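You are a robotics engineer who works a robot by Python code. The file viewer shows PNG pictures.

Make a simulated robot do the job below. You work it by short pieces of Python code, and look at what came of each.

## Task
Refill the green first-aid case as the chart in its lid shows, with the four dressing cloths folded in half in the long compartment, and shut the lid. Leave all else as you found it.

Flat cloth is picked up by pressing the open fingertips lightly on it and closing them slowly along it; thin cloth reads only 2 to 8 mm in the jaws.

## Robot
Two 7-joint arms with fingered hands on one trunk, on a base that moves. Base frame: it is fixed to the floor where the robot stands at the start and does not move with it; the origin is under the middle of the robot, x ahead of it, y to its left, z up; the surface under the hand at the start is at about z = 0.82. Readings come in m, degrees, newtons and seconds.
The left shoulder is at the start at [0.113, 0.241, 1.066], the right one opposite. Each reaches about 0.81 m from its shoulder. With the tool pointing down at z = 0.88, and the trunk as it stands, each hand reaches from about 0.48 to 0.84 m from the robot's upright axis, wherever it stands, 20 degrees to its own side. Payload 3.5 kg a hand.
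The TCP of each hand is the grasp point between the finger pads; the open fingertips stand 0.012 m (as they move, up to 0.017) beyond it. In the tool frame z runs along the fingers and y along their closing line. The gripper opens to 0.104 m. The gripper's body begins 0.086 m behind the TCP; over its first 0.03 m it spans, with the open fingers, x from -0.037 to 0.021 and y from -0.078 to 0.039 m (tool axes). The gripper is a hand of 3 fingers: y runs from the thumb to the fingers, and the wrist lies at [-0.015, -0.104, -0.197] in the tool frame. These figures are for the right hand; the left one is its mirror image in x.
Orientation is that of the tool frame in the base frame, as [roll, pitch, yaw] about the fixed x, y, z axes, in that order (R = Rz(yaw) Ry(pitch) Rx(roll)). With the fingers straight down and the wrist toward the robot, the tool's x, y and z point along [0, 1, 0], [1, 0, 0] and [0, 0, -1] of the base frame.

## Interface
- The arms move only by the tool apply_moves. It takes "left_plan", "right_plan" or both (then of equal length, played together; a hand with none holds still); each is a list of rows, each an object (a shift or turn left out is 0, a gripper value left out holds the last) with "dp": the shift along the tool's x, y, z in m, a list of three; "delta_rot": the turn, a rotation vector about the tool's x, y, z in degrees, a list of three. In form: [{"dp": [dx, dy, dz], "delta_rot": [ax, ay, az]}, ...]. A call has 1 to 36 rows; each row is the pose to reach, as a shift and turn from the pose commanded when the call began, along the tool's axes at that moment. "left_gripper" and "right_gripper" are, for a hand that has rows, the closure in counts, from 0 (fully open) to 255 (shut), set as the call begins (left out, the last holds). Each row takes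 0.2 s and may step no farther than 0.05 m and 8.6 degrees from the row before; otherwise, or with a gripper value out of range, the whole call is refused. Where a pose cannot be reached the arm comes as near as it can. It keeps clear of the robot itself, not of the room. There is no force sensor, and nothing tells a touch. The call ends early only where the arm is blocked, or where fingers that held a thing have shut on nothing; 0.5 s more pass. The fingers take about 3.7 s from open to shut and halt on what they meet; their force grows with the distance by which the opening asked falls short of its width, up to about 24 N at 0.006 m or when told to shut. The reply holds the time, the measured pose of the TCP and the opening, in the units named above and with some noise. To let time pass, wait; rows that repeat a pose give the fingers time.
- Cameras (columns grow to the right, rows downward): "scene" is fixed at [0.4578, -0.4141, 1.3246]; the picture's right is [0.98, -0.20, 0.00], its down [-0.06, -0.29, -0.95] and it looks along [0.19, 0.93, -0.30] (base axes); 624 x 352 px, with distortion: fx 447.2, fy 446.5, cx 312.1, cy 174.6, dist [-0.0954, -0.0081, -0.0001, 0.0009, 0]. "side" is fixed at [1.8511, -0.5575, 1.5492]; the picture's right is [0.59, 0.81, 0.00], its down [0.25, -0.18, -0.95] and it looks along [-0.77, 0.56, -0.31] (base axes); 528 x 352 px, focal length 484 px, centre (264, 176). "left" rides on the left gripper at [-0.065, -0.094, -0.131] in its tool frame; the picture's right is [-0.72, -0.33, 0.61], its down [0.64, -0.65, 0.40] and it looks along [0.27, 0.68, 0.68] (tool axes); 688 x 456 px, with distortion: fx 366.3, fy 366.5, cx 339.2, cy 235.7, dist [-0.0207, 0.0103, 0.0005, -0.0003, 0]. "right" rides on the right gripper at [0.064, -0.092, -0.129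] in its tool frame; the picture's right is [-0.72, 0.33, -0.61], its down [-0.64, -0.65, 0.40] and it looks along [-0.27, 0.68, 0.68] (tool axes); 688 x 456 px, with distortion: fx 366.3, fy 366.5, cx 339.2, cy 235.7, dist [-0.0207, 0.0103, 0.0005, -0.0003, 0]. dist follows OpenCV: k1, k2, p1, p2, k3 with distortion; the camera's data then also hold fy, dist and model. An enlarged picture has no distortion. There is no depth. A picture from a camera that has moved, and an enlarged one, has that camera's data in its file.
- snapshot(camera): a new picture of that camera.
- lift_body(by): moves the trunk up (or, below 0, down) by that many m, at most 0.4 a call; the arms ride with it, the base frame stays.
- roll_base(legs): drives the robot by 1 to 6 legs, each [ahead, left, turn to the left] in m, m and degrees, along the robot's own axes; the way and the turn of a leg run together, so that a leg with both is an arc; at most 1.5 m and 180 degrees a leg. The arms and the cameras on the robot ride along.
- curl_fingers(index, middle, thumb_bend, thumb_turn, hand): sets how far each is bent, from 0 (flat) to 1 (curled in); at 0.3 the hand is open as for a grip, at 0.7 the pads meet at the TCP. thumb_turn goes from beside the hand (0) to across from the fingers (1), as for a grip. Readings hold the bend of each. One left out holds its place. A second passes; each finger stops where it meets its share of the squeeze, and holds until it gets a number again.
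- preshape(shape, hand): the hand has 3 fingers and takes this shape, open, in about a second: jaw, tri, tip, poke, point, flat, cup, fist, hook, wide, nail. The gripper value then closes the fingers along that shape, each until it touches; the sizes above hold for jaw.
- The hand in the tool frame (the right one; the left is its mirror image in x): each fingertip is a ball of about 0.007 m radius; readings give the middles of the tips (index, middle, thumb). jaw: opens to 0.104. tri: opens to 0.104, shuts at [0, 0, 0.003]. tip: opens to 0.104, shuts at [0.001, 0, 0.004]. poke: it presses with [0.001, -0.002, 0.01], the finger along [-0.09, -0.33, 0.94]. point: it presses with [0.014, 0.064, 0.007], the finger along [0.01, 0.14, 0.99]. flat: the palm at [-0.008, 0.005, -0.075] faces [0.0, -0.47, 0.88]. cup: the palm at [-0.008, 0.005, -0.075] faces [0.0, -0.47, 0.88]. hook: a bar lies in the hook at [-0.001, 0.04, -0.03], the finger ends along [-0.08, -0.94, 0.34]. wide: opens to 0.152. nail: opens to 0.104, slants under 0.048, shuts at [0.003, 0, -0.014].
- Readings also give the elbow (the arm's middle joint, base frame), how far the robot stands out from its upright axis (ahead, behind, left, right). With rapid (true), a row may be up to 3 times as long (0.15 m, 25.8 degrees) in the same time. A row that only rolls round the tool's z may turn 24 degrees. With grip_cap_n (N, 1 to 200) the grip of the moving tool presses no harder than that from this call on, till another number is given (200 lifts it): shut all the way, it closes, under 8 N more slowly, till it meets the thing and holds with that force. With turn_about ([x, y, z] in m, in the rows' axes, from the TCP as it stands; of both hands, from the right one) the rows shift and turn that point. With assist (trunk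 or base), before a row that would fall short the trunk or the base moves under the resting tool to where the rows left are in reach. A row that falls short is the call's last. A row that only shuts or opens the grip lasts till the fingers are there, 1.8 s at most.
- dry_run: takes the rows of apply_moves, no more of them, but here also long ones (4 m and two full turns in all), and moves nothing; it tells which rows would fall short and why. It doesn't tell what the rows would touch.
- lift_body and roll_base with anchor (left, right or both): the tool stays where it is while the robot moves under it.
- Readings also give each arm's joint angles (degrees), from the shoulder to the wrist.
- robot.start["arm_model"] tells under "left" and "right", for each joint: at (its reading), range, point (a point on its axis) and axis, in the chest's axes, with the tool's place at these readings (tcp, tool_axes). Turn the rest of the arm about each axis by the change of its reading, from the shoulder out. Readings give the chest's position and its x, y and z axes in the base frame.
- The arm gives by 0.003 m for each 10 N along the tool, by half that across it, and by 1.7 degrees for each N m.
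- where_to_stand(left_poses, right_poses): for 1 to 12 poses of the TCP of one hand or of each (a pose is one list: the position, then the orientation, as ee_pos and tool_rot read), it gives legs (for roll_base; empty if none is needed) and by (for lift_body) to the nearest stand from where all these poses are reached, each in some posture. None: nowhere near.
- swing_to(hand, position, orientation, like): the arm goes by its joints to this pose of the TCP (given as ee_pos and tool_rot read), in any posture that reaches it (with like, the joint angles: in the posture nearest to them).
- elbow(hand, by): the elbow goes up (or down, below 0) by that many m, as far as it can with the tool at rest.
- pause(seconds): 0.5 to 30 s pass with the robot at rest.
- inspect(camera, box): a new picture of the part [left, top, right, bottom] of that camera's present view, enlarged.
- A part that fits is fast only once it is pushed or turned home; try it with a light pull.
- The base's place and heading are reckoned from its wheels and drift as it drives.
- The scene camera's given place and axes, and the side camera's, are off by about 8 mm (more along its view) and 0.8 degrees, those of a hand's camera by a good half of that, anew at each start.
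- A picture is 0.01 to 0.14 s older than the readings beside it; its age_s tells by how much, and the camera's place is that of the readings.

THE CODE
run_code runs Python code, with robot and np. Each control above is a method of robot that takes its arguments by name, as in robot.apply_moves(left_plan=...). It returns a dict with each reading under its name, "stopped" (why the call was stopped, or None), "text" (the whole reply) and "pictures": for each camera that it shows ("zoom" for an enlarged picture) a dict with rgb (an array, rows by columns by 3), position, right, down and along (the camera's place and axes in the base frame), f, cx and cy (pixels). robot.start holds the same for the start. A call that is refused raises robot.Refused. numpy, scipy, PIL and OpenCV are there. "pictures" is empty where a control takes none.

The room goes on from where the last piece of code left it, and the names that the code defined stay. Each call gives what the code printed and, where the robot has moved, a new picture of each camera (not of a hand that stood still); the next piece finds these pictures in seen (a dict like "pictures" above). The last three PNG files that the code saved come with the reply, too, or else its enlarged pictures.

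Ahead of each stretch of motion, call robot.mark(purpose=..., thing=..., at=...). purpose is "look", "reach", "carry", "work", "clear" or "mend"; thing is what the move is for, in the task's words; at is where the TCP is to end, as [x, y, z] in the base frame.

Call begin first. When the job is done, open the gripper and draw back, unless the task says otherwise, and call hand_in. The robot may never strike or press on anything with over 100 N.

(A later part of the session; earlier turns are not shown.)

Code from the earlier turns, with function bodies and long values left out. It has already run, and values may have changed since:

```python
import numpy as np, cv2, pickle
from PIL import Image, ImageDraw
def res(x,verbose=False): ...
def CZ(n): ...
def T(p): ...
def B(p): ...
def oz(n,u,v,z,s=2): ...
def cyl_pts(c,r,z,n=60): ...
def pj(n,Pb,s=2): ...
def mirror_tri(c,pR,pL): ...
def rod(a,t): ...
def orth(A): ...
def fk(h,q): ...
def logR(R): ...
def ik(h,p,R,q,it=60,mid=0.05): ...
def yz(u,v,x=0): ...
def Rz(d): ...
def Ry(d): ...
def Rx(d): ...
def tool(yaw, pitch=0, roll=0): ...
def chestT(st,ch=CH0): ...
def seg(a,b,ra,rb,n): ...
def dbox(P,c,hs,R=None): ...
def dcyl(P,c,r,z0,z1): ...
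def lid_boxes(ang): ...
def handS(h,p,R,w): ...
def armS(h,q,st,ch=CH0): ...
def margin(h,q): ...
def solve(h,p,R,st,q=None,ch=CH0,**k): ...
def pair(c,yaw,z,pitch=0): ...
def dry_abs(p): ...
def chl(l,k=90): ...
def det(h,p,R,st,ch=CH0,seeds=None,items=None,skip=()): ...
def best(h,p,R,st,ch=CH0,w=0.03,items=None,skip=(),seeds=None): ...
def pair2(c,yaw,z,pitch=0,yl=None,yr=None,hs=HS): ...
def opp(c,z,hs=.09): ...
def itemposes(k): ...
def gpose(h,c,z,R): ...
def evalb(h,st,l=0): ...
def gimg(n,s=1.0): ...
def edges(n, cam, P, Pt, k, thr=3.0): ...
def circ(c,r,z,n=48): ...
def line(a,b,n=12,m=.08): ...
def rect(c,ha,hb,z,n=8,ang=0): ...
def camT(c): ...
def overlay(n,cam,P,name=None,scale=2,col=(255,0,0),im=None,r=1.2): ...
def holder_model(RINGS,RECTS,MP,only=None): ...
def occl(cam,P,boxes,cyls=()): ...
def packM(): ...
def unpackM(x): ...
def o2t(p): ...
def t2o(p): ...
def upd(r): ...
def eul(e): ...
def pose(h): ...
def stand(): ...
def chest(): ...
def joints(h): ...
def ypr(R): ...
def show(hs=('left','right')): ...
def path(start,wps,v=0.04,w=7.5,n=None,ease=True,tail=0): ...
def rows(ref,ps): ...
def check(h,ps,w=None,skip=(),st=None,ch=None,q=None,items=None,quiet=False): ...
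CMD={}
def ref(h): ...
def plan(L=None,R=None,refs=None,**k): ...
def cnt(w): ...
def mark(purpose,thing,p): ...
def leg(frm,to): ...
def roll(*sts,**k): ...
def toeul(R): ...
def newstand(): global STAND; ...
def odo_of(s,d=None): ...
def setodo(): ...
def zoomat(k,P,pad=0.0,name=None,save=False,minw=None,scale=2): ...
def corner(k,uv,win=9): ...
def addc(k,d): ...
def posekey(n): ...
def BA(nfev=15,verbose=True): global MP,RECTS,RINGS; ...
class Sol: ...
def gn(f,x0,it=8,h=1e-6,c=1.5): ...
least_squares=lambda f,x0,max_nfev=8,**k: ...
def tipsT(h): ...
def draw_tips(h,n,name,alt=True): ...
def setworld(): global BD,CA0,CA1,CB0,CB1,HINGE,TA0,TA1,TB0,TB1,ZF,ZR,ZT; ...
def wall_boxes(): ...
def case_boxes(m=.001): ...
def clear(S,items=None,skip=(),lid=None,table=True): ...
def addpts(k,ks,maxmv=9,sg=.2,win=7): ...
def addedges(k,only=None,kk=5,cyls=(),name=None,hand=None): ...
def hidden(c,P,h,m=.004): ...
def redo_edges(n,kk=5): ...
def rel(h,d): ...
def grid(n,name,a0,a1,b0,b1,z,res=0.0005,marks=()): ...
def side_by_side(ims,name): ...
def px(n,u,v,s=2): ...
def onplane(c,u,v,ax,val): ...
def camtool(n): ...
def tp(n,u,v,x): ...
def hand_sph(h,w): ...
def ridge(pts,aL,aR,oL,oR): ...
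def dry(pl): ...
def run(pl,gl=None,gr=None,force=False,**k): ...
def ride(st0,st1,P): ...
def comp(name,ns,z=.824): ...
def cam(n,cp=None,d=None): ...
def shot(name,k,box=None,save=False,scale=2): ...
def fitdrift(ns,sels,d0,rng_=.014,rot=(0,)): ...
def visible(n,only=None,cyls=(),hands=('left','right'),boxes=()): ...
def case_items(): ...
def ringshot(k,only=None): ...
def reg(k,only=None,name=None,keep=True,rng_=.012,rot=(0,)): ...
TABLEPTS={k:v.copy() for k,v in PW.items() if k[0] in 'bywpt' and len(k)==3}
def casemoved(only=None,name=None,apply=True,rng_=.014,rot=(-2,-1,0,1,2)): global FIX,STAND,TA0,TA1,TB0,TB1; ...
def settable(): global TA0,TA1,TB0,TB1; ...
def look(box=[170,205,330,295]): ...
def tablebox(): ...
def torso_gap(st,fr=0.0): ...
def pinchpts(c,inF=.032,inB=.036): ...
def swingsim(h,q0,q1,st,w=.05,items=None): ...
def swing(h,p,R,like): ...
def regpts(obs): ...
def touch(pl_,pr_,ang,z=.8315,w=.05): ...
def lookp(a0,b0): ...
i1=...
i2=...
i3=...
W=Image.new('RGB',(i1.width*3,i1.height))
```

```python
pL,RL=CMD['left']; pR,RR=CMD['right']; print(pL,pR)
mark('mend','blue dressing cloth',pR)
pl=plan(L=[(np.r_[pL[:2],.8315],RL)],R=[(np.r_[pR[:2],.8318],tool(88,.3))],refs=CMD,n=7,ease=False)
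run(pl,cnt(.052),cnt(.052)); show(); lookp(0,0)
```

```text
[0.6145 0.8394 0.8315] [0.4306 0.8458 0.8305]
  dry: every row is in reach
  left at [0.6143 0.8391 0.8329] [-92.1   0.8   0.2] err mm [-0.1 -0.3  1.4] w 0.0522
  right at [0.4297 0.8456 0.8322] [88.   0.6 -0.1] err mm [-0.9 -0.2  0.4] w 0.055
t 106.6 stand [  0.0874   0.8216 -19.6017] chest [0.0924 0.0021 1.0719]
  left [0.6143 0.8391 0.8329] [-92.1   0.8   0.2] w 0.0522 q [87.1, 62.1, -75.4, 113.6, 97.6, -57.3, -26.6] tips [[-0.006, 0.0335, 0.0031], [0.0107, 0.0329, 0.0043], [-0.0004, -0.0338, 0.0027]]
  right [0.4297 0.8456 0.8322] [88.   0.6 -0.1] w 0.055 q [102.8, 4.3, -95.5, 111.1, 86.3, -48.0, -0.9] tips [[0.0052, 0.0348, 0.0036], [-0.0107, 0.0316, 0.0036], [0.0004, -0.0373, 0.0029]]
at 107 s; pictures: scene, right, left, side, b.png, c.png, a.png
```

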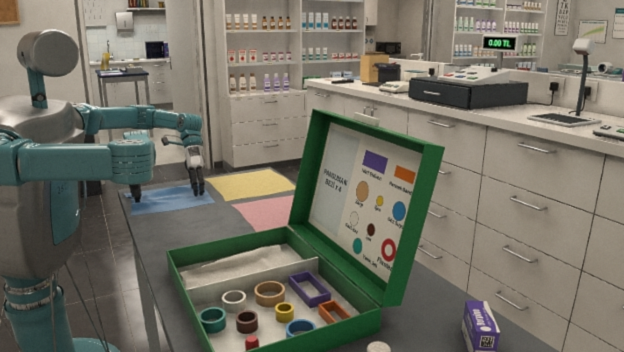

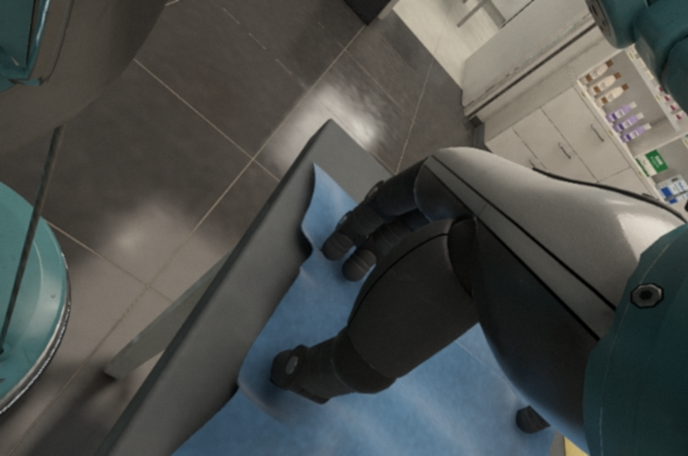

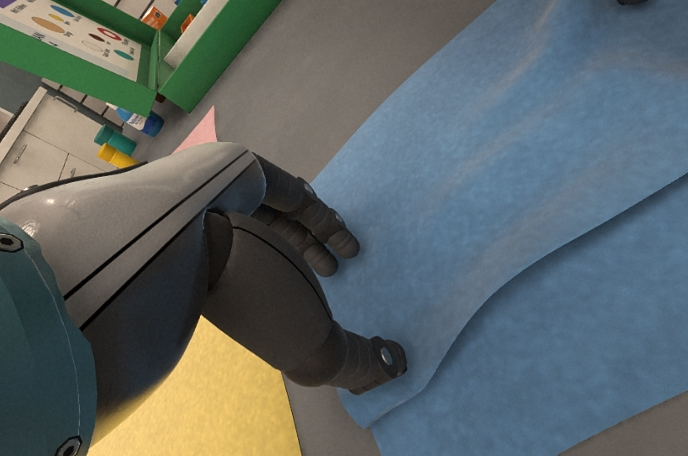

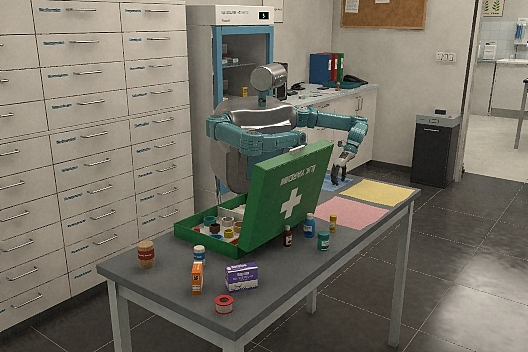

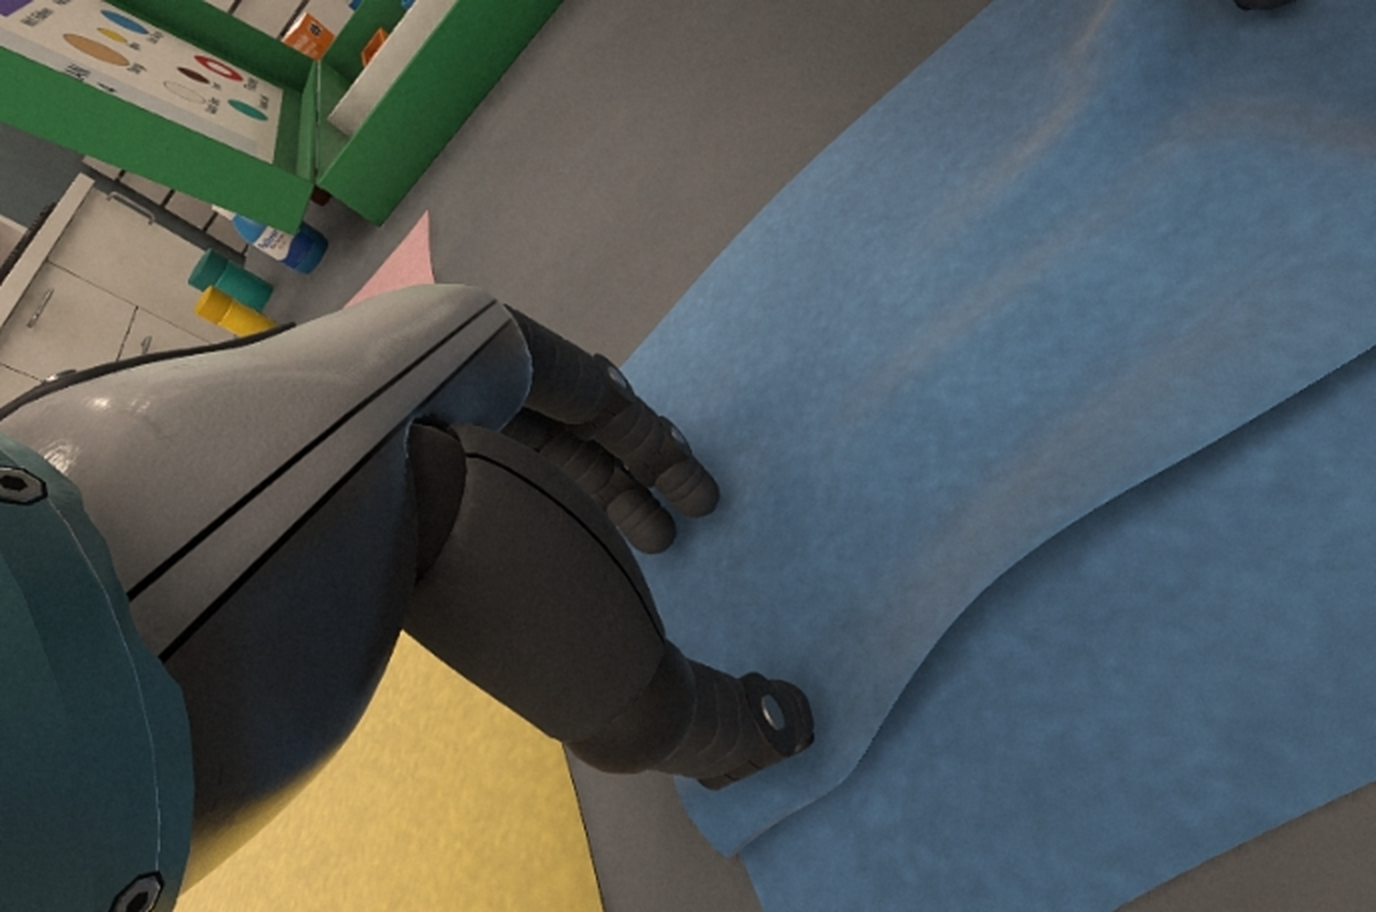

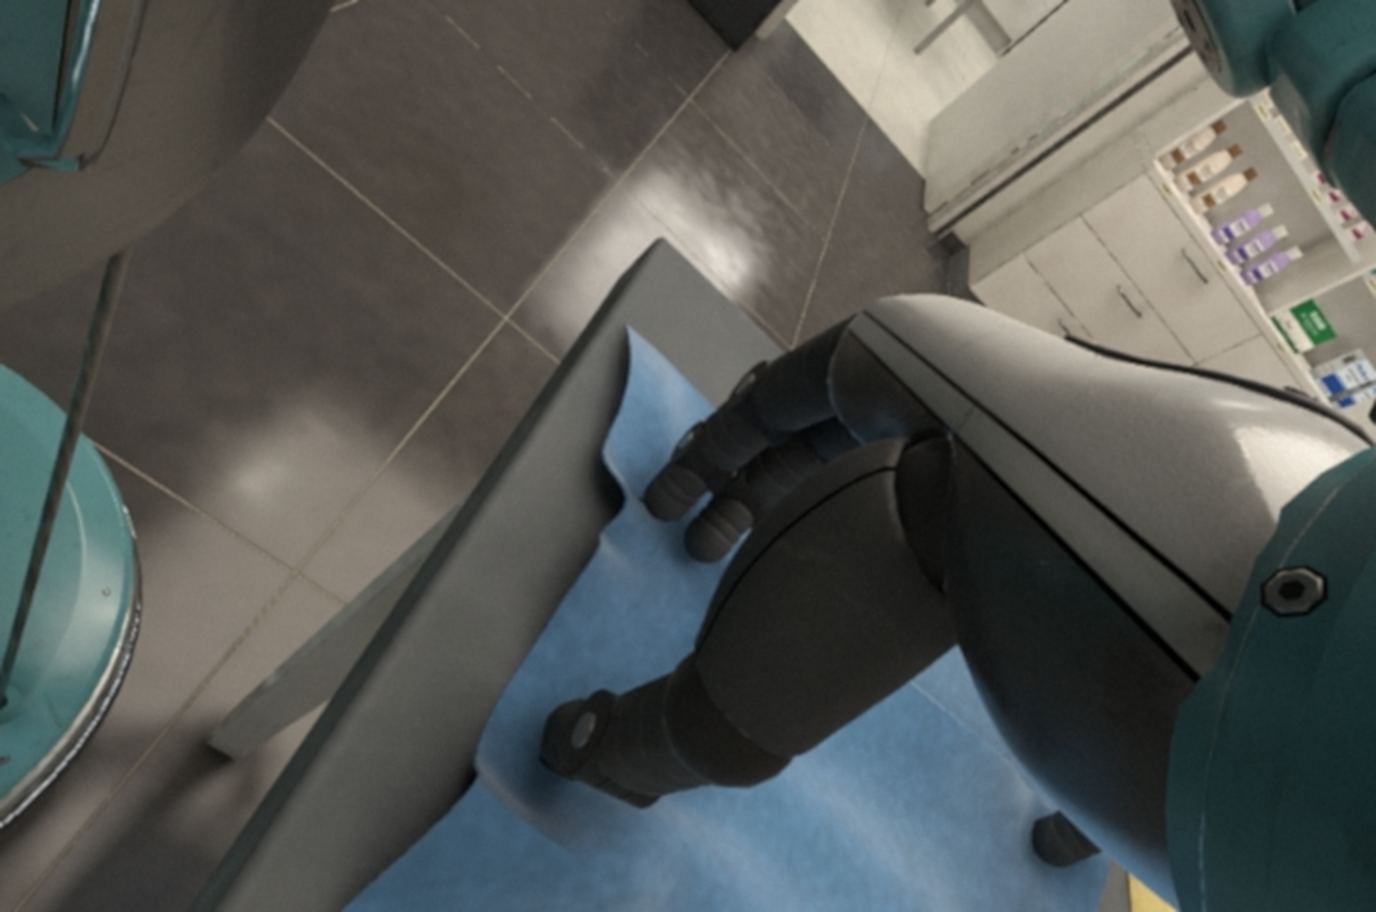

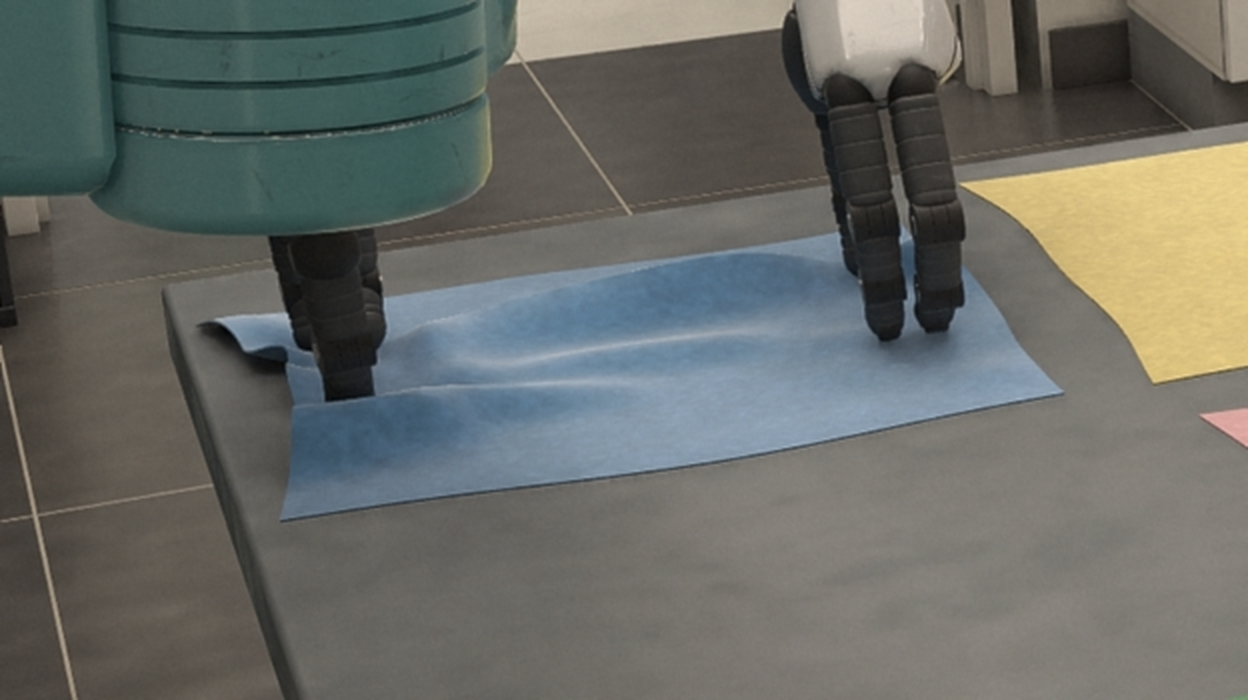

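```python
pL,RL=CMD['left']; pR,RR=CMD['right']
mark('reach','blue dressing cloth',pR)
pl=plan(L=[(np.r_[pL[:2],.8308],tool(-92,-.2))],R=[(np.r_[pR[:2],.8310],tool(88,0))],refs=CMD,n=2,ease=False)
run(pl)
pl=plan(L=[CMD['left']],R=[CMD['right']],refs=CMD,n=1,ease=False)
run(pl,cnt(.026),cnt(.026)); show(); lookp(0,0)
```

```text
dry: every row is in reach
  left at [0.6142 0.8387 0.8327] [-92.   -0.3   0.2] err mm [-0.2 -0.7  1.9] w 0.0529
  right at [0.4299 0.846  0.8319] [88.   0.2  0.1] err mm [-0.6  0.2  0.9] w 0.0527
  dry: every row is in reach
  left at [0.6143 0.8395 0.8312] [-92.   -0.2   0.1] err mm [-0.2  0.1  0.4] w 0.0214
  right at [0.4297 0.846  0.8315] [88.   0.2  0.1] err mm [-0.9  0.2  0.5] w 0.0212
t 108.4 stand [  0.0874   0.8216 -19.6017] chest [0.0924 0.0023 1.0719]
  left [0.6143 0.8395 0.8312] [-92.   -0.2   0.1] w 0.0214 q [87.4, 61.6, -75.7, 113.5, 96.8, -58.2, -25.7] tips [[-0.0062, 0.009, 0.0009], [0.01, 0.013, 0.0011], [-0.0008, -0.0027, -0.0029]]
  right [0.4297 0.846  0.8315] [88.   0.2  0.1] w 0.0212 q [102.8, 4.0, -95.5, 110.8, 86.6, -48.3, -1.0] tips [[0.006, 0.0101, 0.0007], [-0.0113, 0.0121, 0.001], [0.0021, -0.0028, -0.0033]]
at 109 s; pictures: scene, right, left, side, b.png, c.png, a.png
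```

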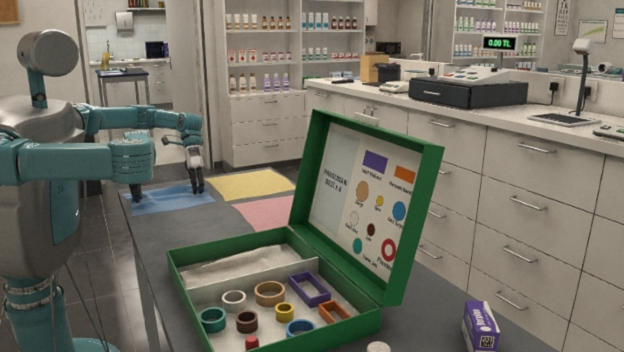

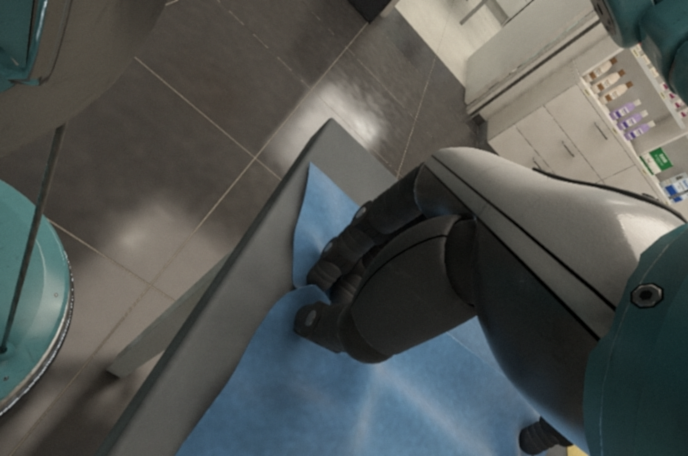

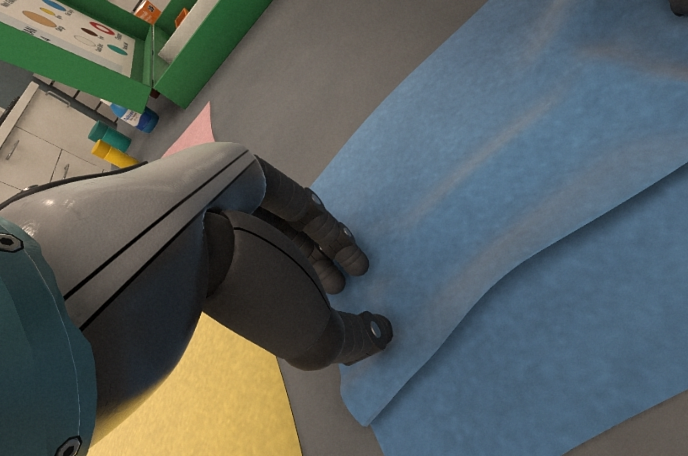

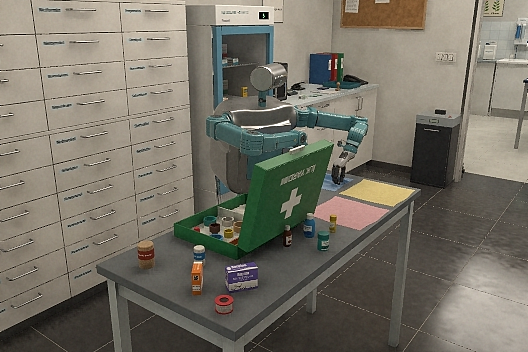

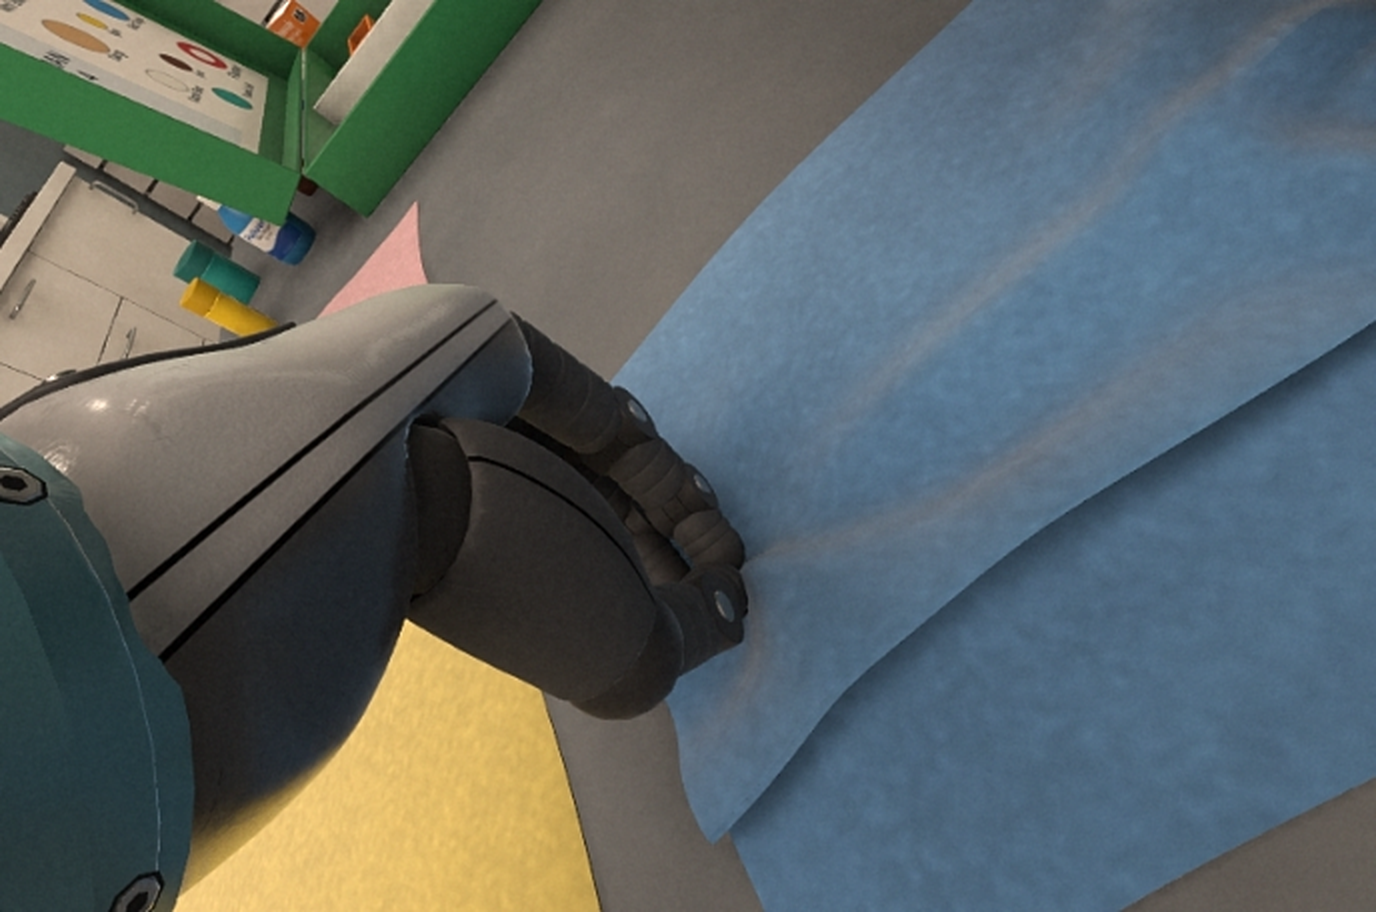

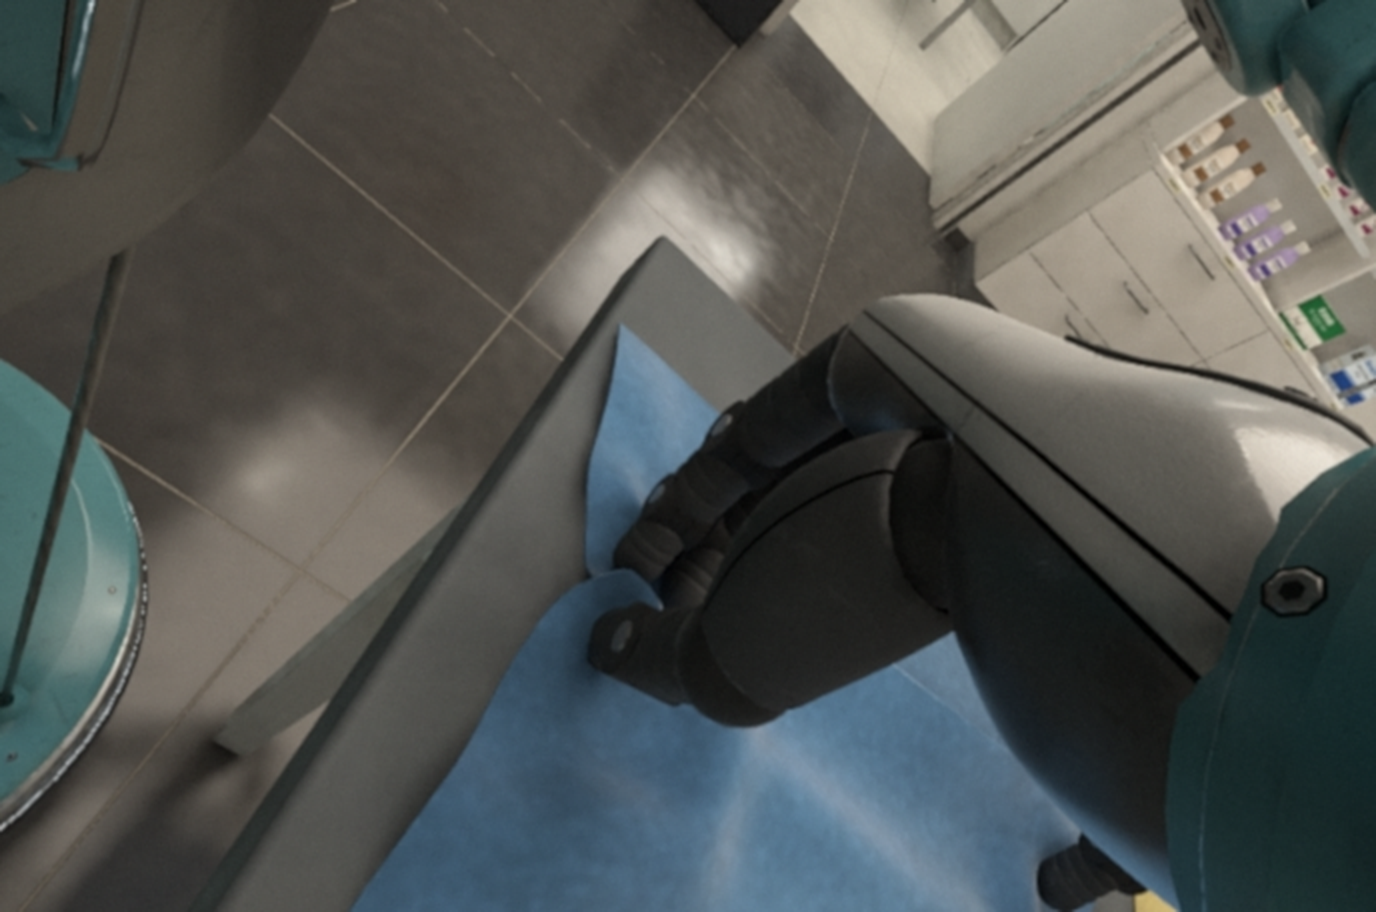

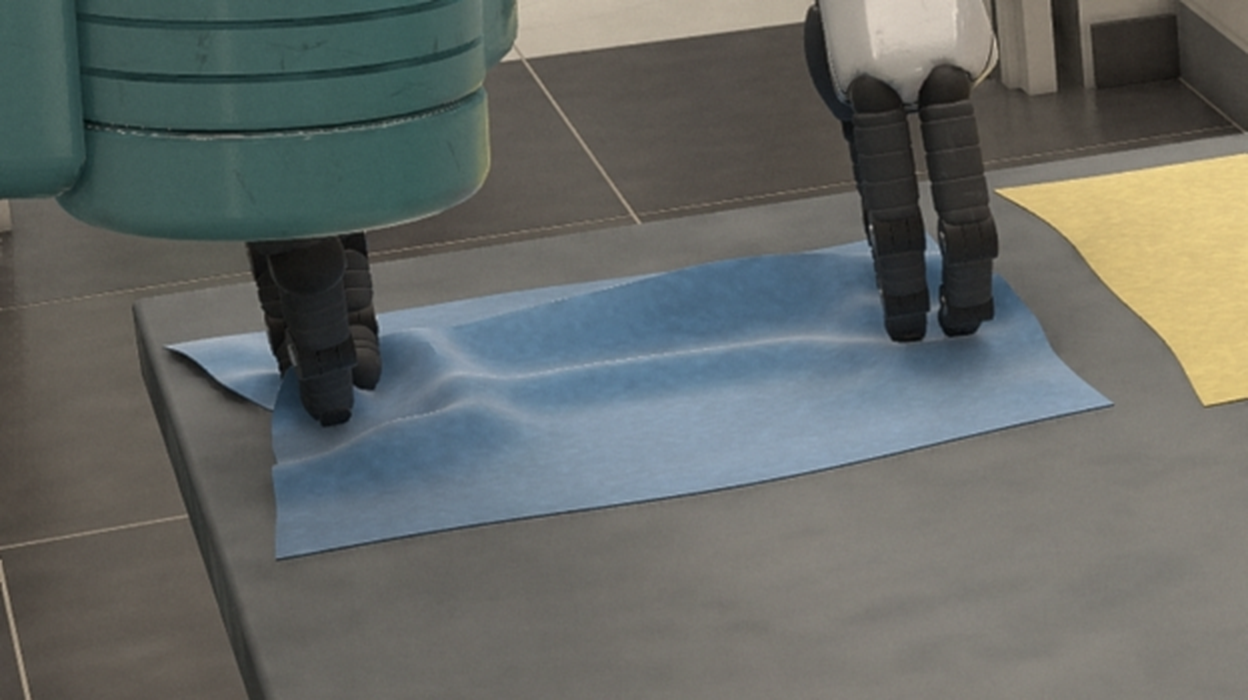

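```python
def grids(ns,a0,a1,b0,b1,z=.818,name='d.png',res=.0005,marks=None):
    marks=list(tipsT('left'))+list(tipsT('right')) if marks is None else marks
    ims=[grid(n,None,a0,a1,b0,b1,z,res=res,marks=marks) for n in ns]
    W=Image.new('RGB',(ims[0].width*len(ims),ims[0].height)); [W.paste(x,(i*x.width,0)) for i,x in enumerate(ims)]; W.save(name)
shot('b','left',None); shot('c','right',None); zoomat('scene',np.r_[tipsT('left'),tipsT('right')]-[0,0,.01],30,'a',True)
zoomat('side',[[.65,.72,.82],[.65,.95,.82]],10,'s2',True,minw=88)
grids('bac',.37,.70,.68,1.0)
```

```text
at 109 s; pictures: a.png, s2.png, d.png
```

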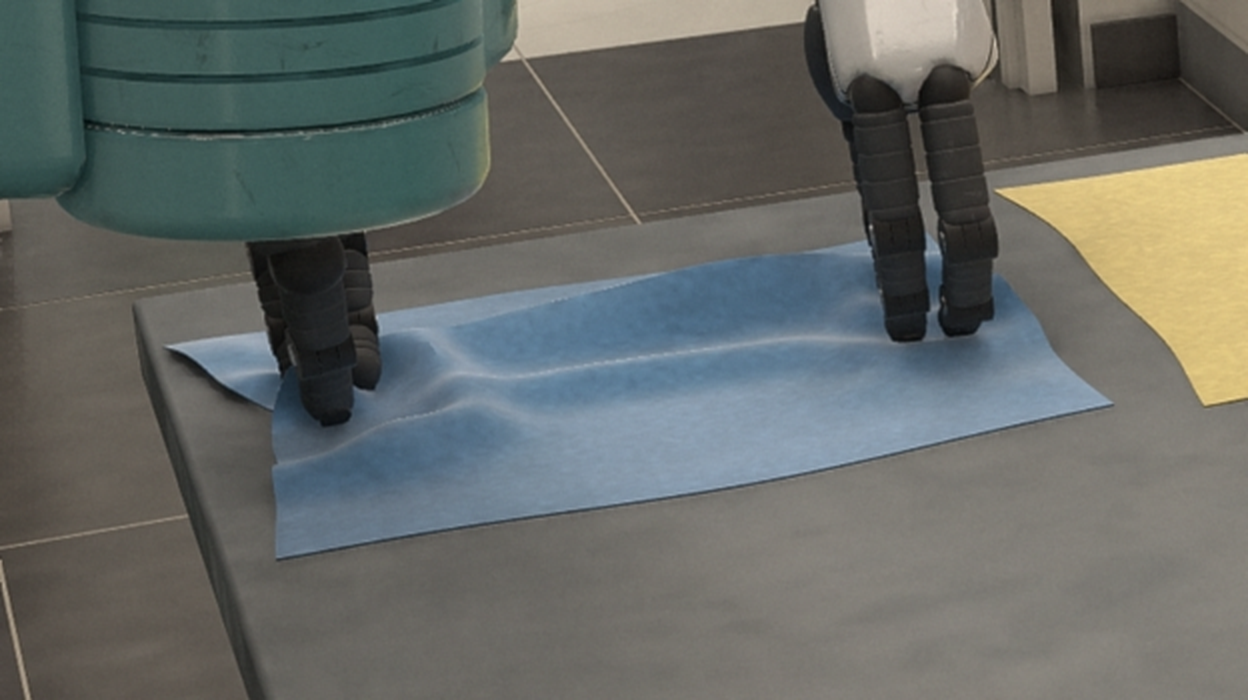

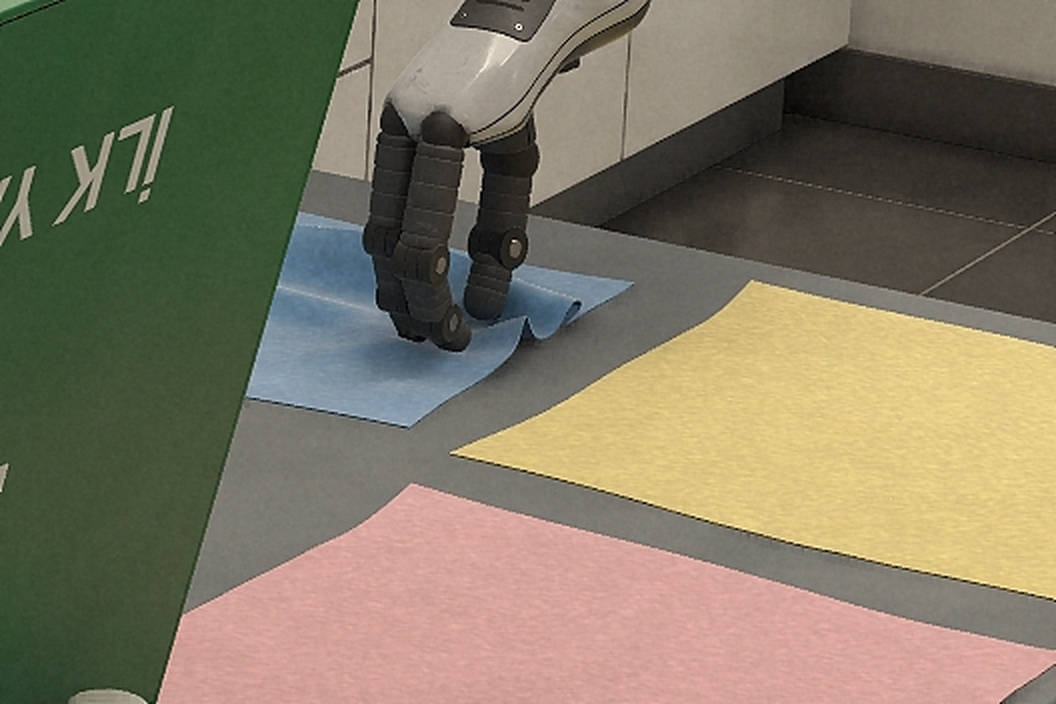

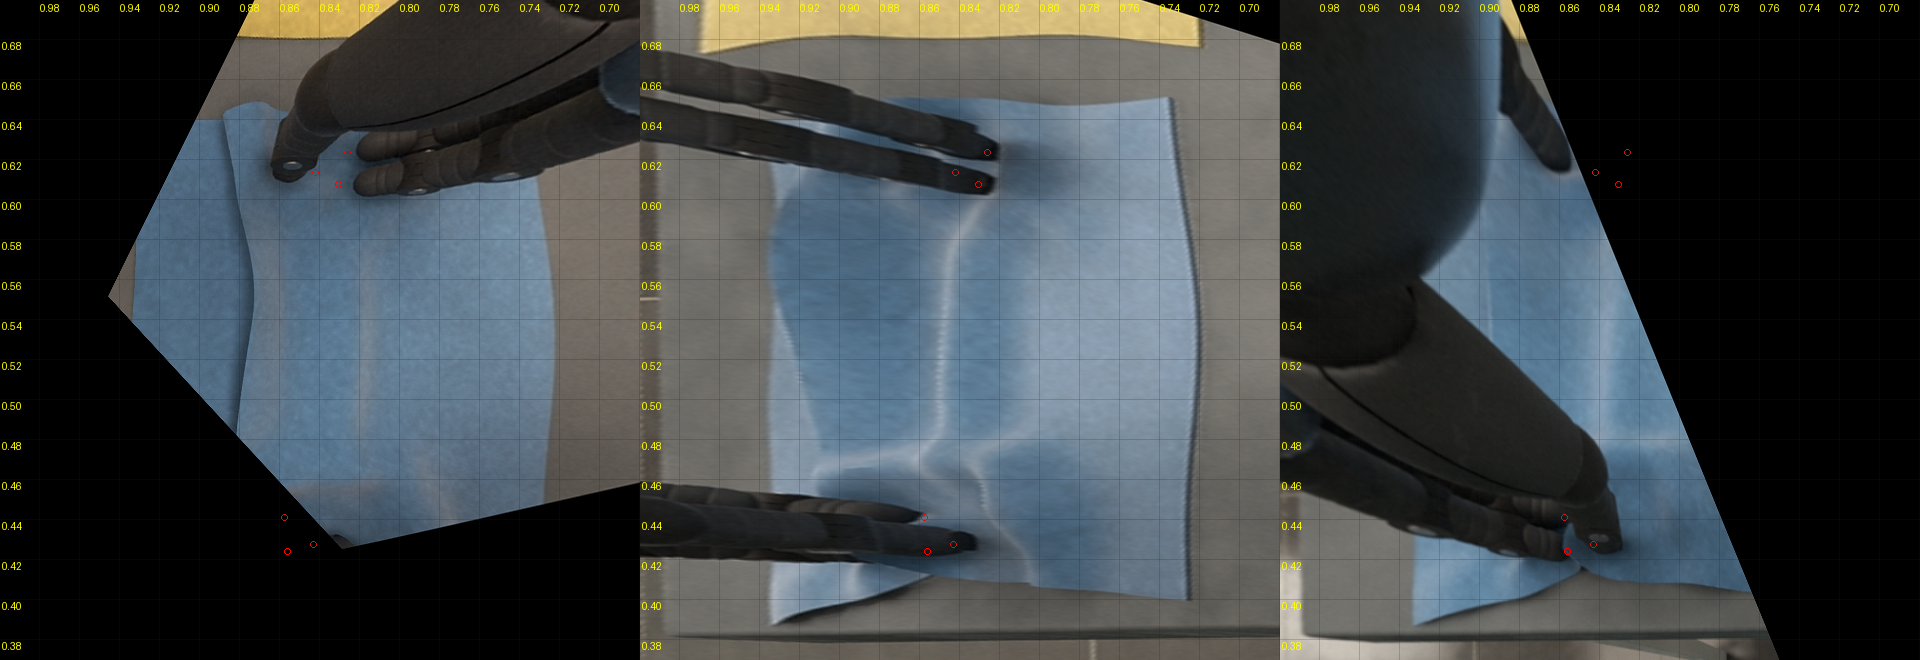

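```python
upd(robot.pause(seconds=.5)); show(); lookp(0,0)
```

```text
t 109.9 stand [  0.0874   0.8216 -19.6017] chest [0.0923 0.0023 1.0719]
  left [0.6145 0.8393 0.8323] [-92.   -0.1   0.2] w 0.0288 q [87.5, 61.6, -75.6, 113.5, 96.9, -58.2, -25.7] tips [[-0.0058, 0.0219, 0.0044], [0.0107, 0.0197, 0.0045], [-0.0001, -0.0211, 0.0036]]
  right [0.4297 0.846  0.8318] [88.   0.2  0.1] w 0.0106 q [102.8, 4.0, -95.5, 110.7, 86.6, -48.4, -1.0] tips [[0.0068, 0.0118, 0.0044], [-0.0108, 0.0109, 0.0038], [0.0001, -0.0119, 0.0028]]
at 110 s; pictures: scene, left, side, b.png, c.png, a.png
```

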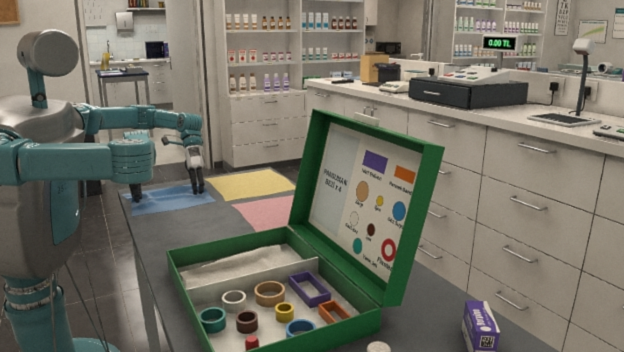

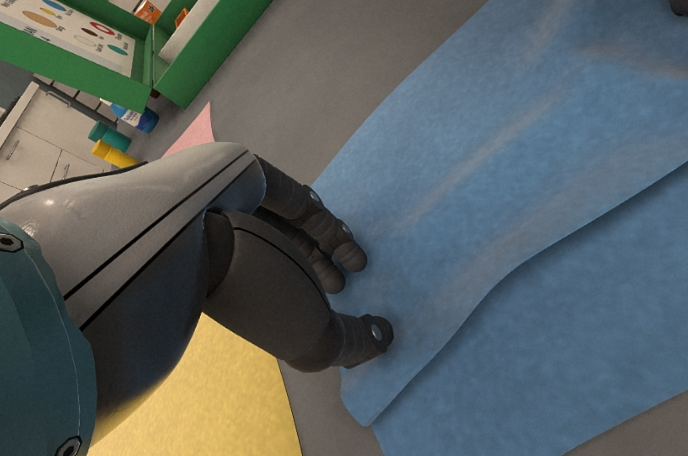

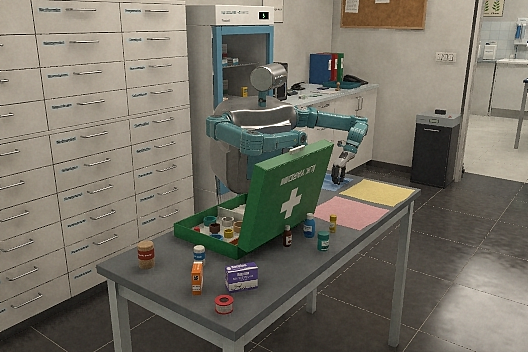

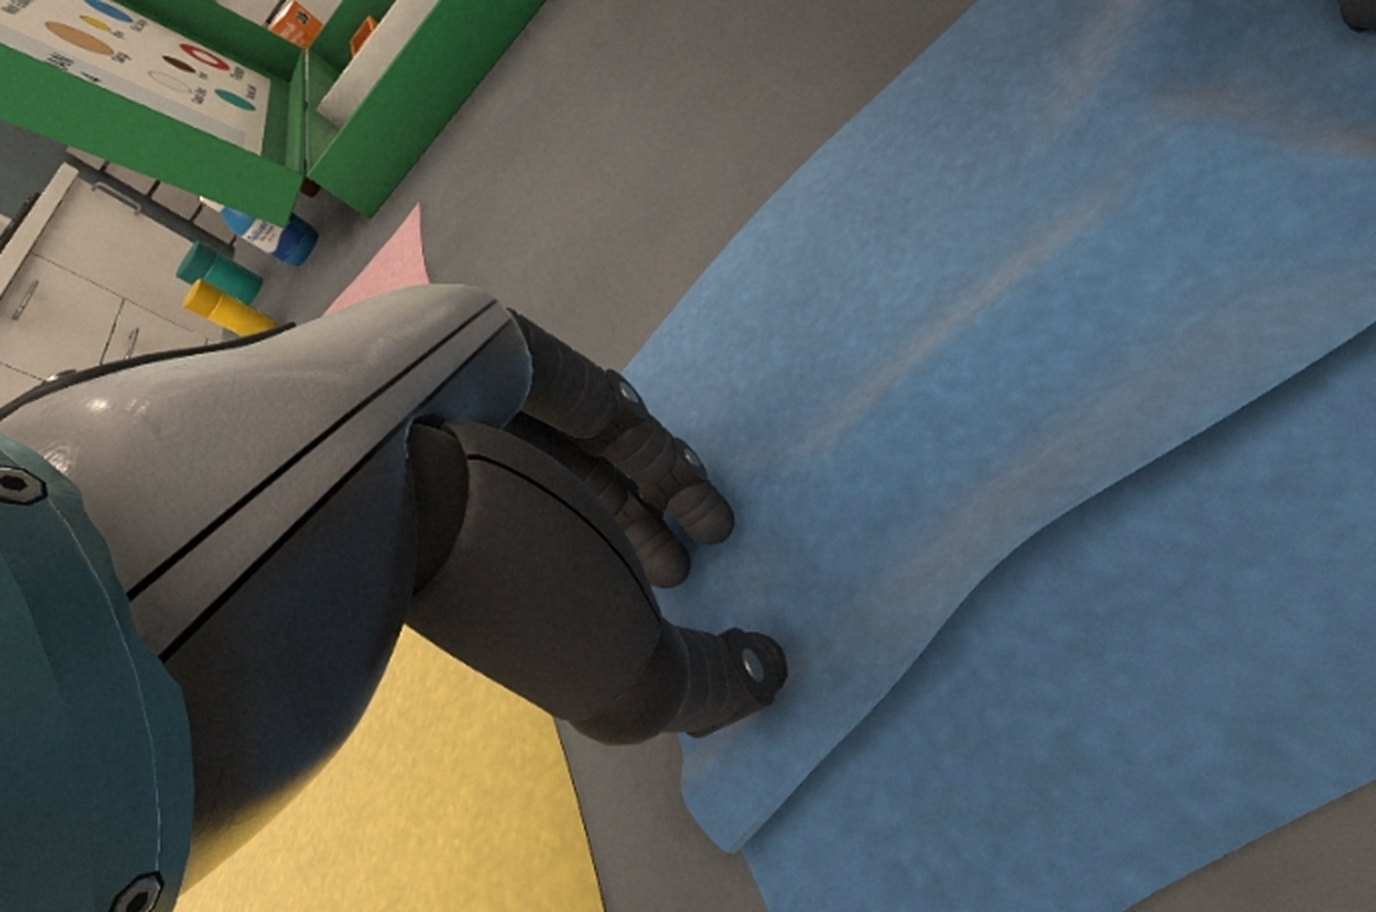

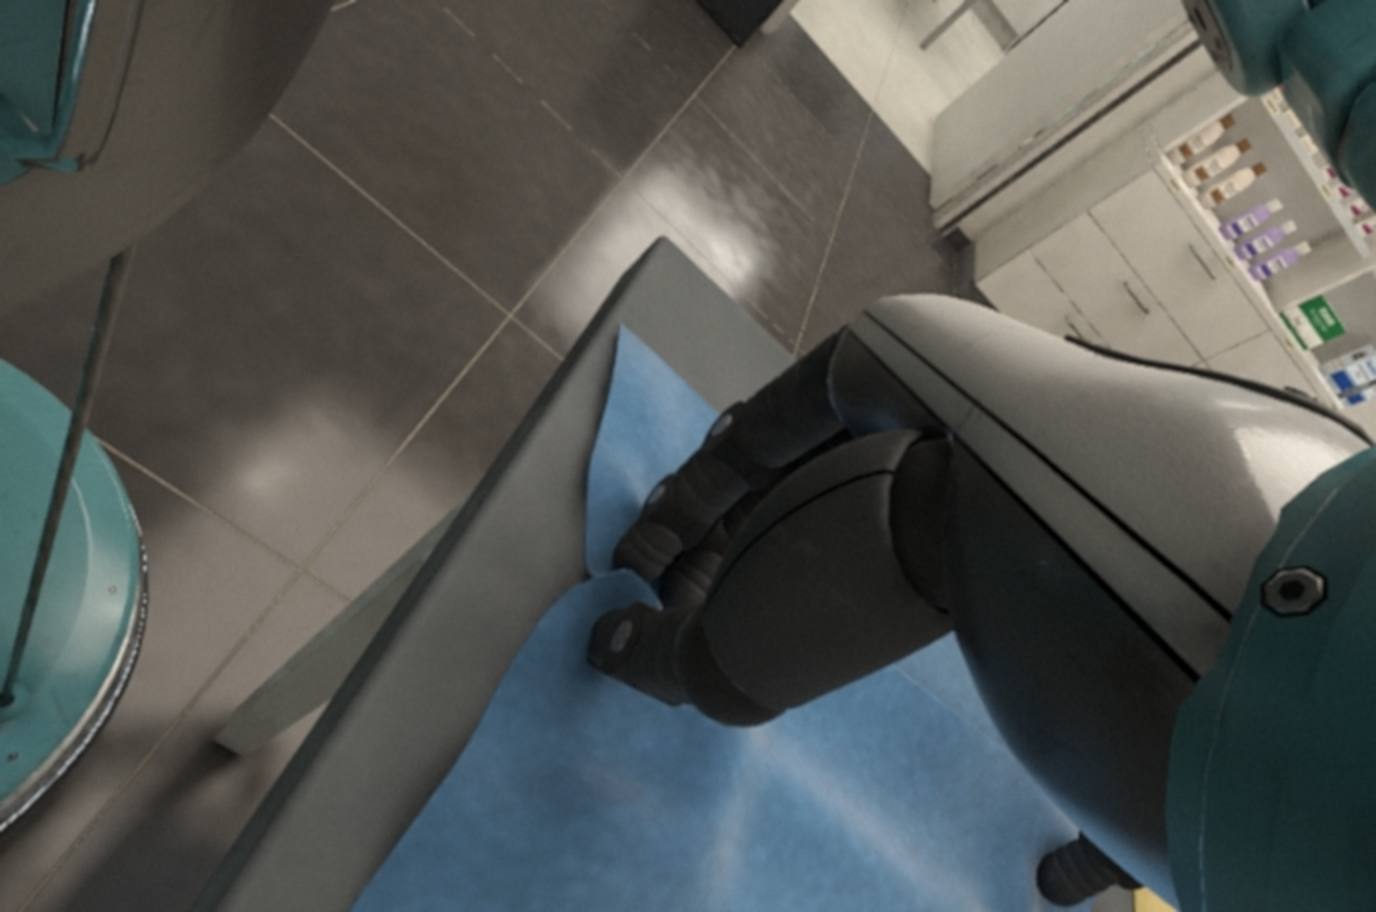

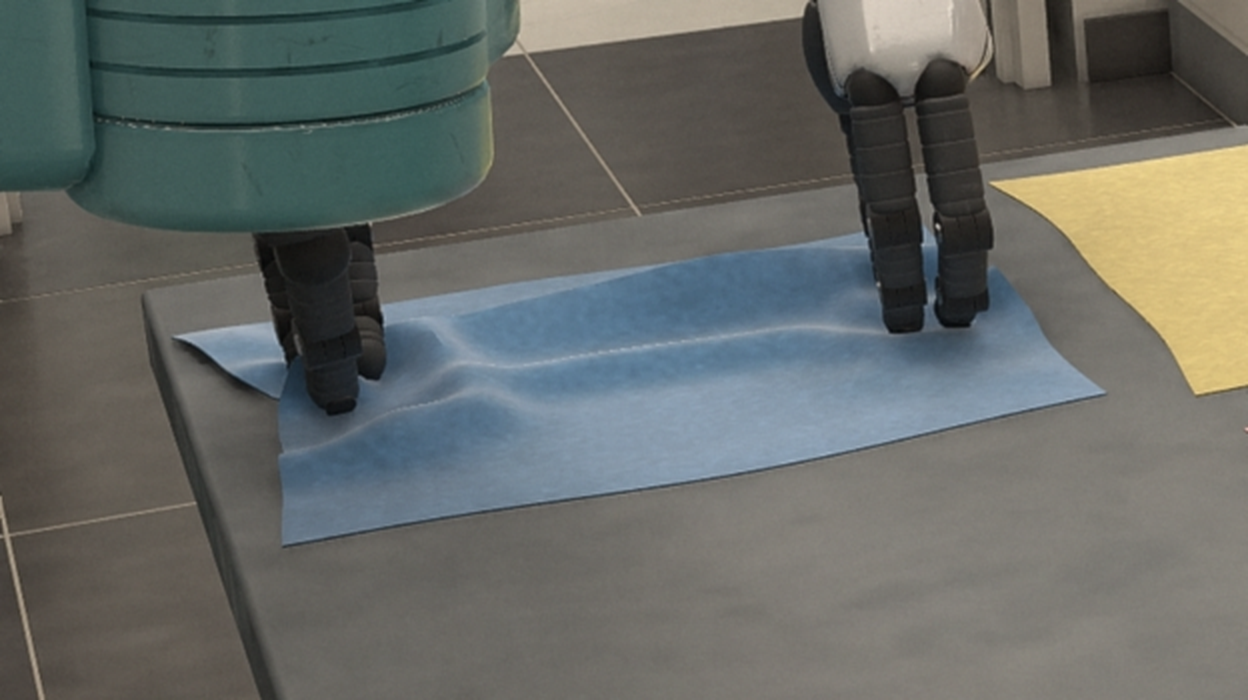

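```python
shot('c','right',[240,240,400,346],True)
zoomat('scene',tipsT('right')-[0,0,.005],12,'a',True,minw=70)
zoomat('side',[[.65,.72,.82],[.65,.95,.82]],0,'s2',True,minw=60)
```

```text
at 110 s; pictures: c.png, a.png, s2.png
```

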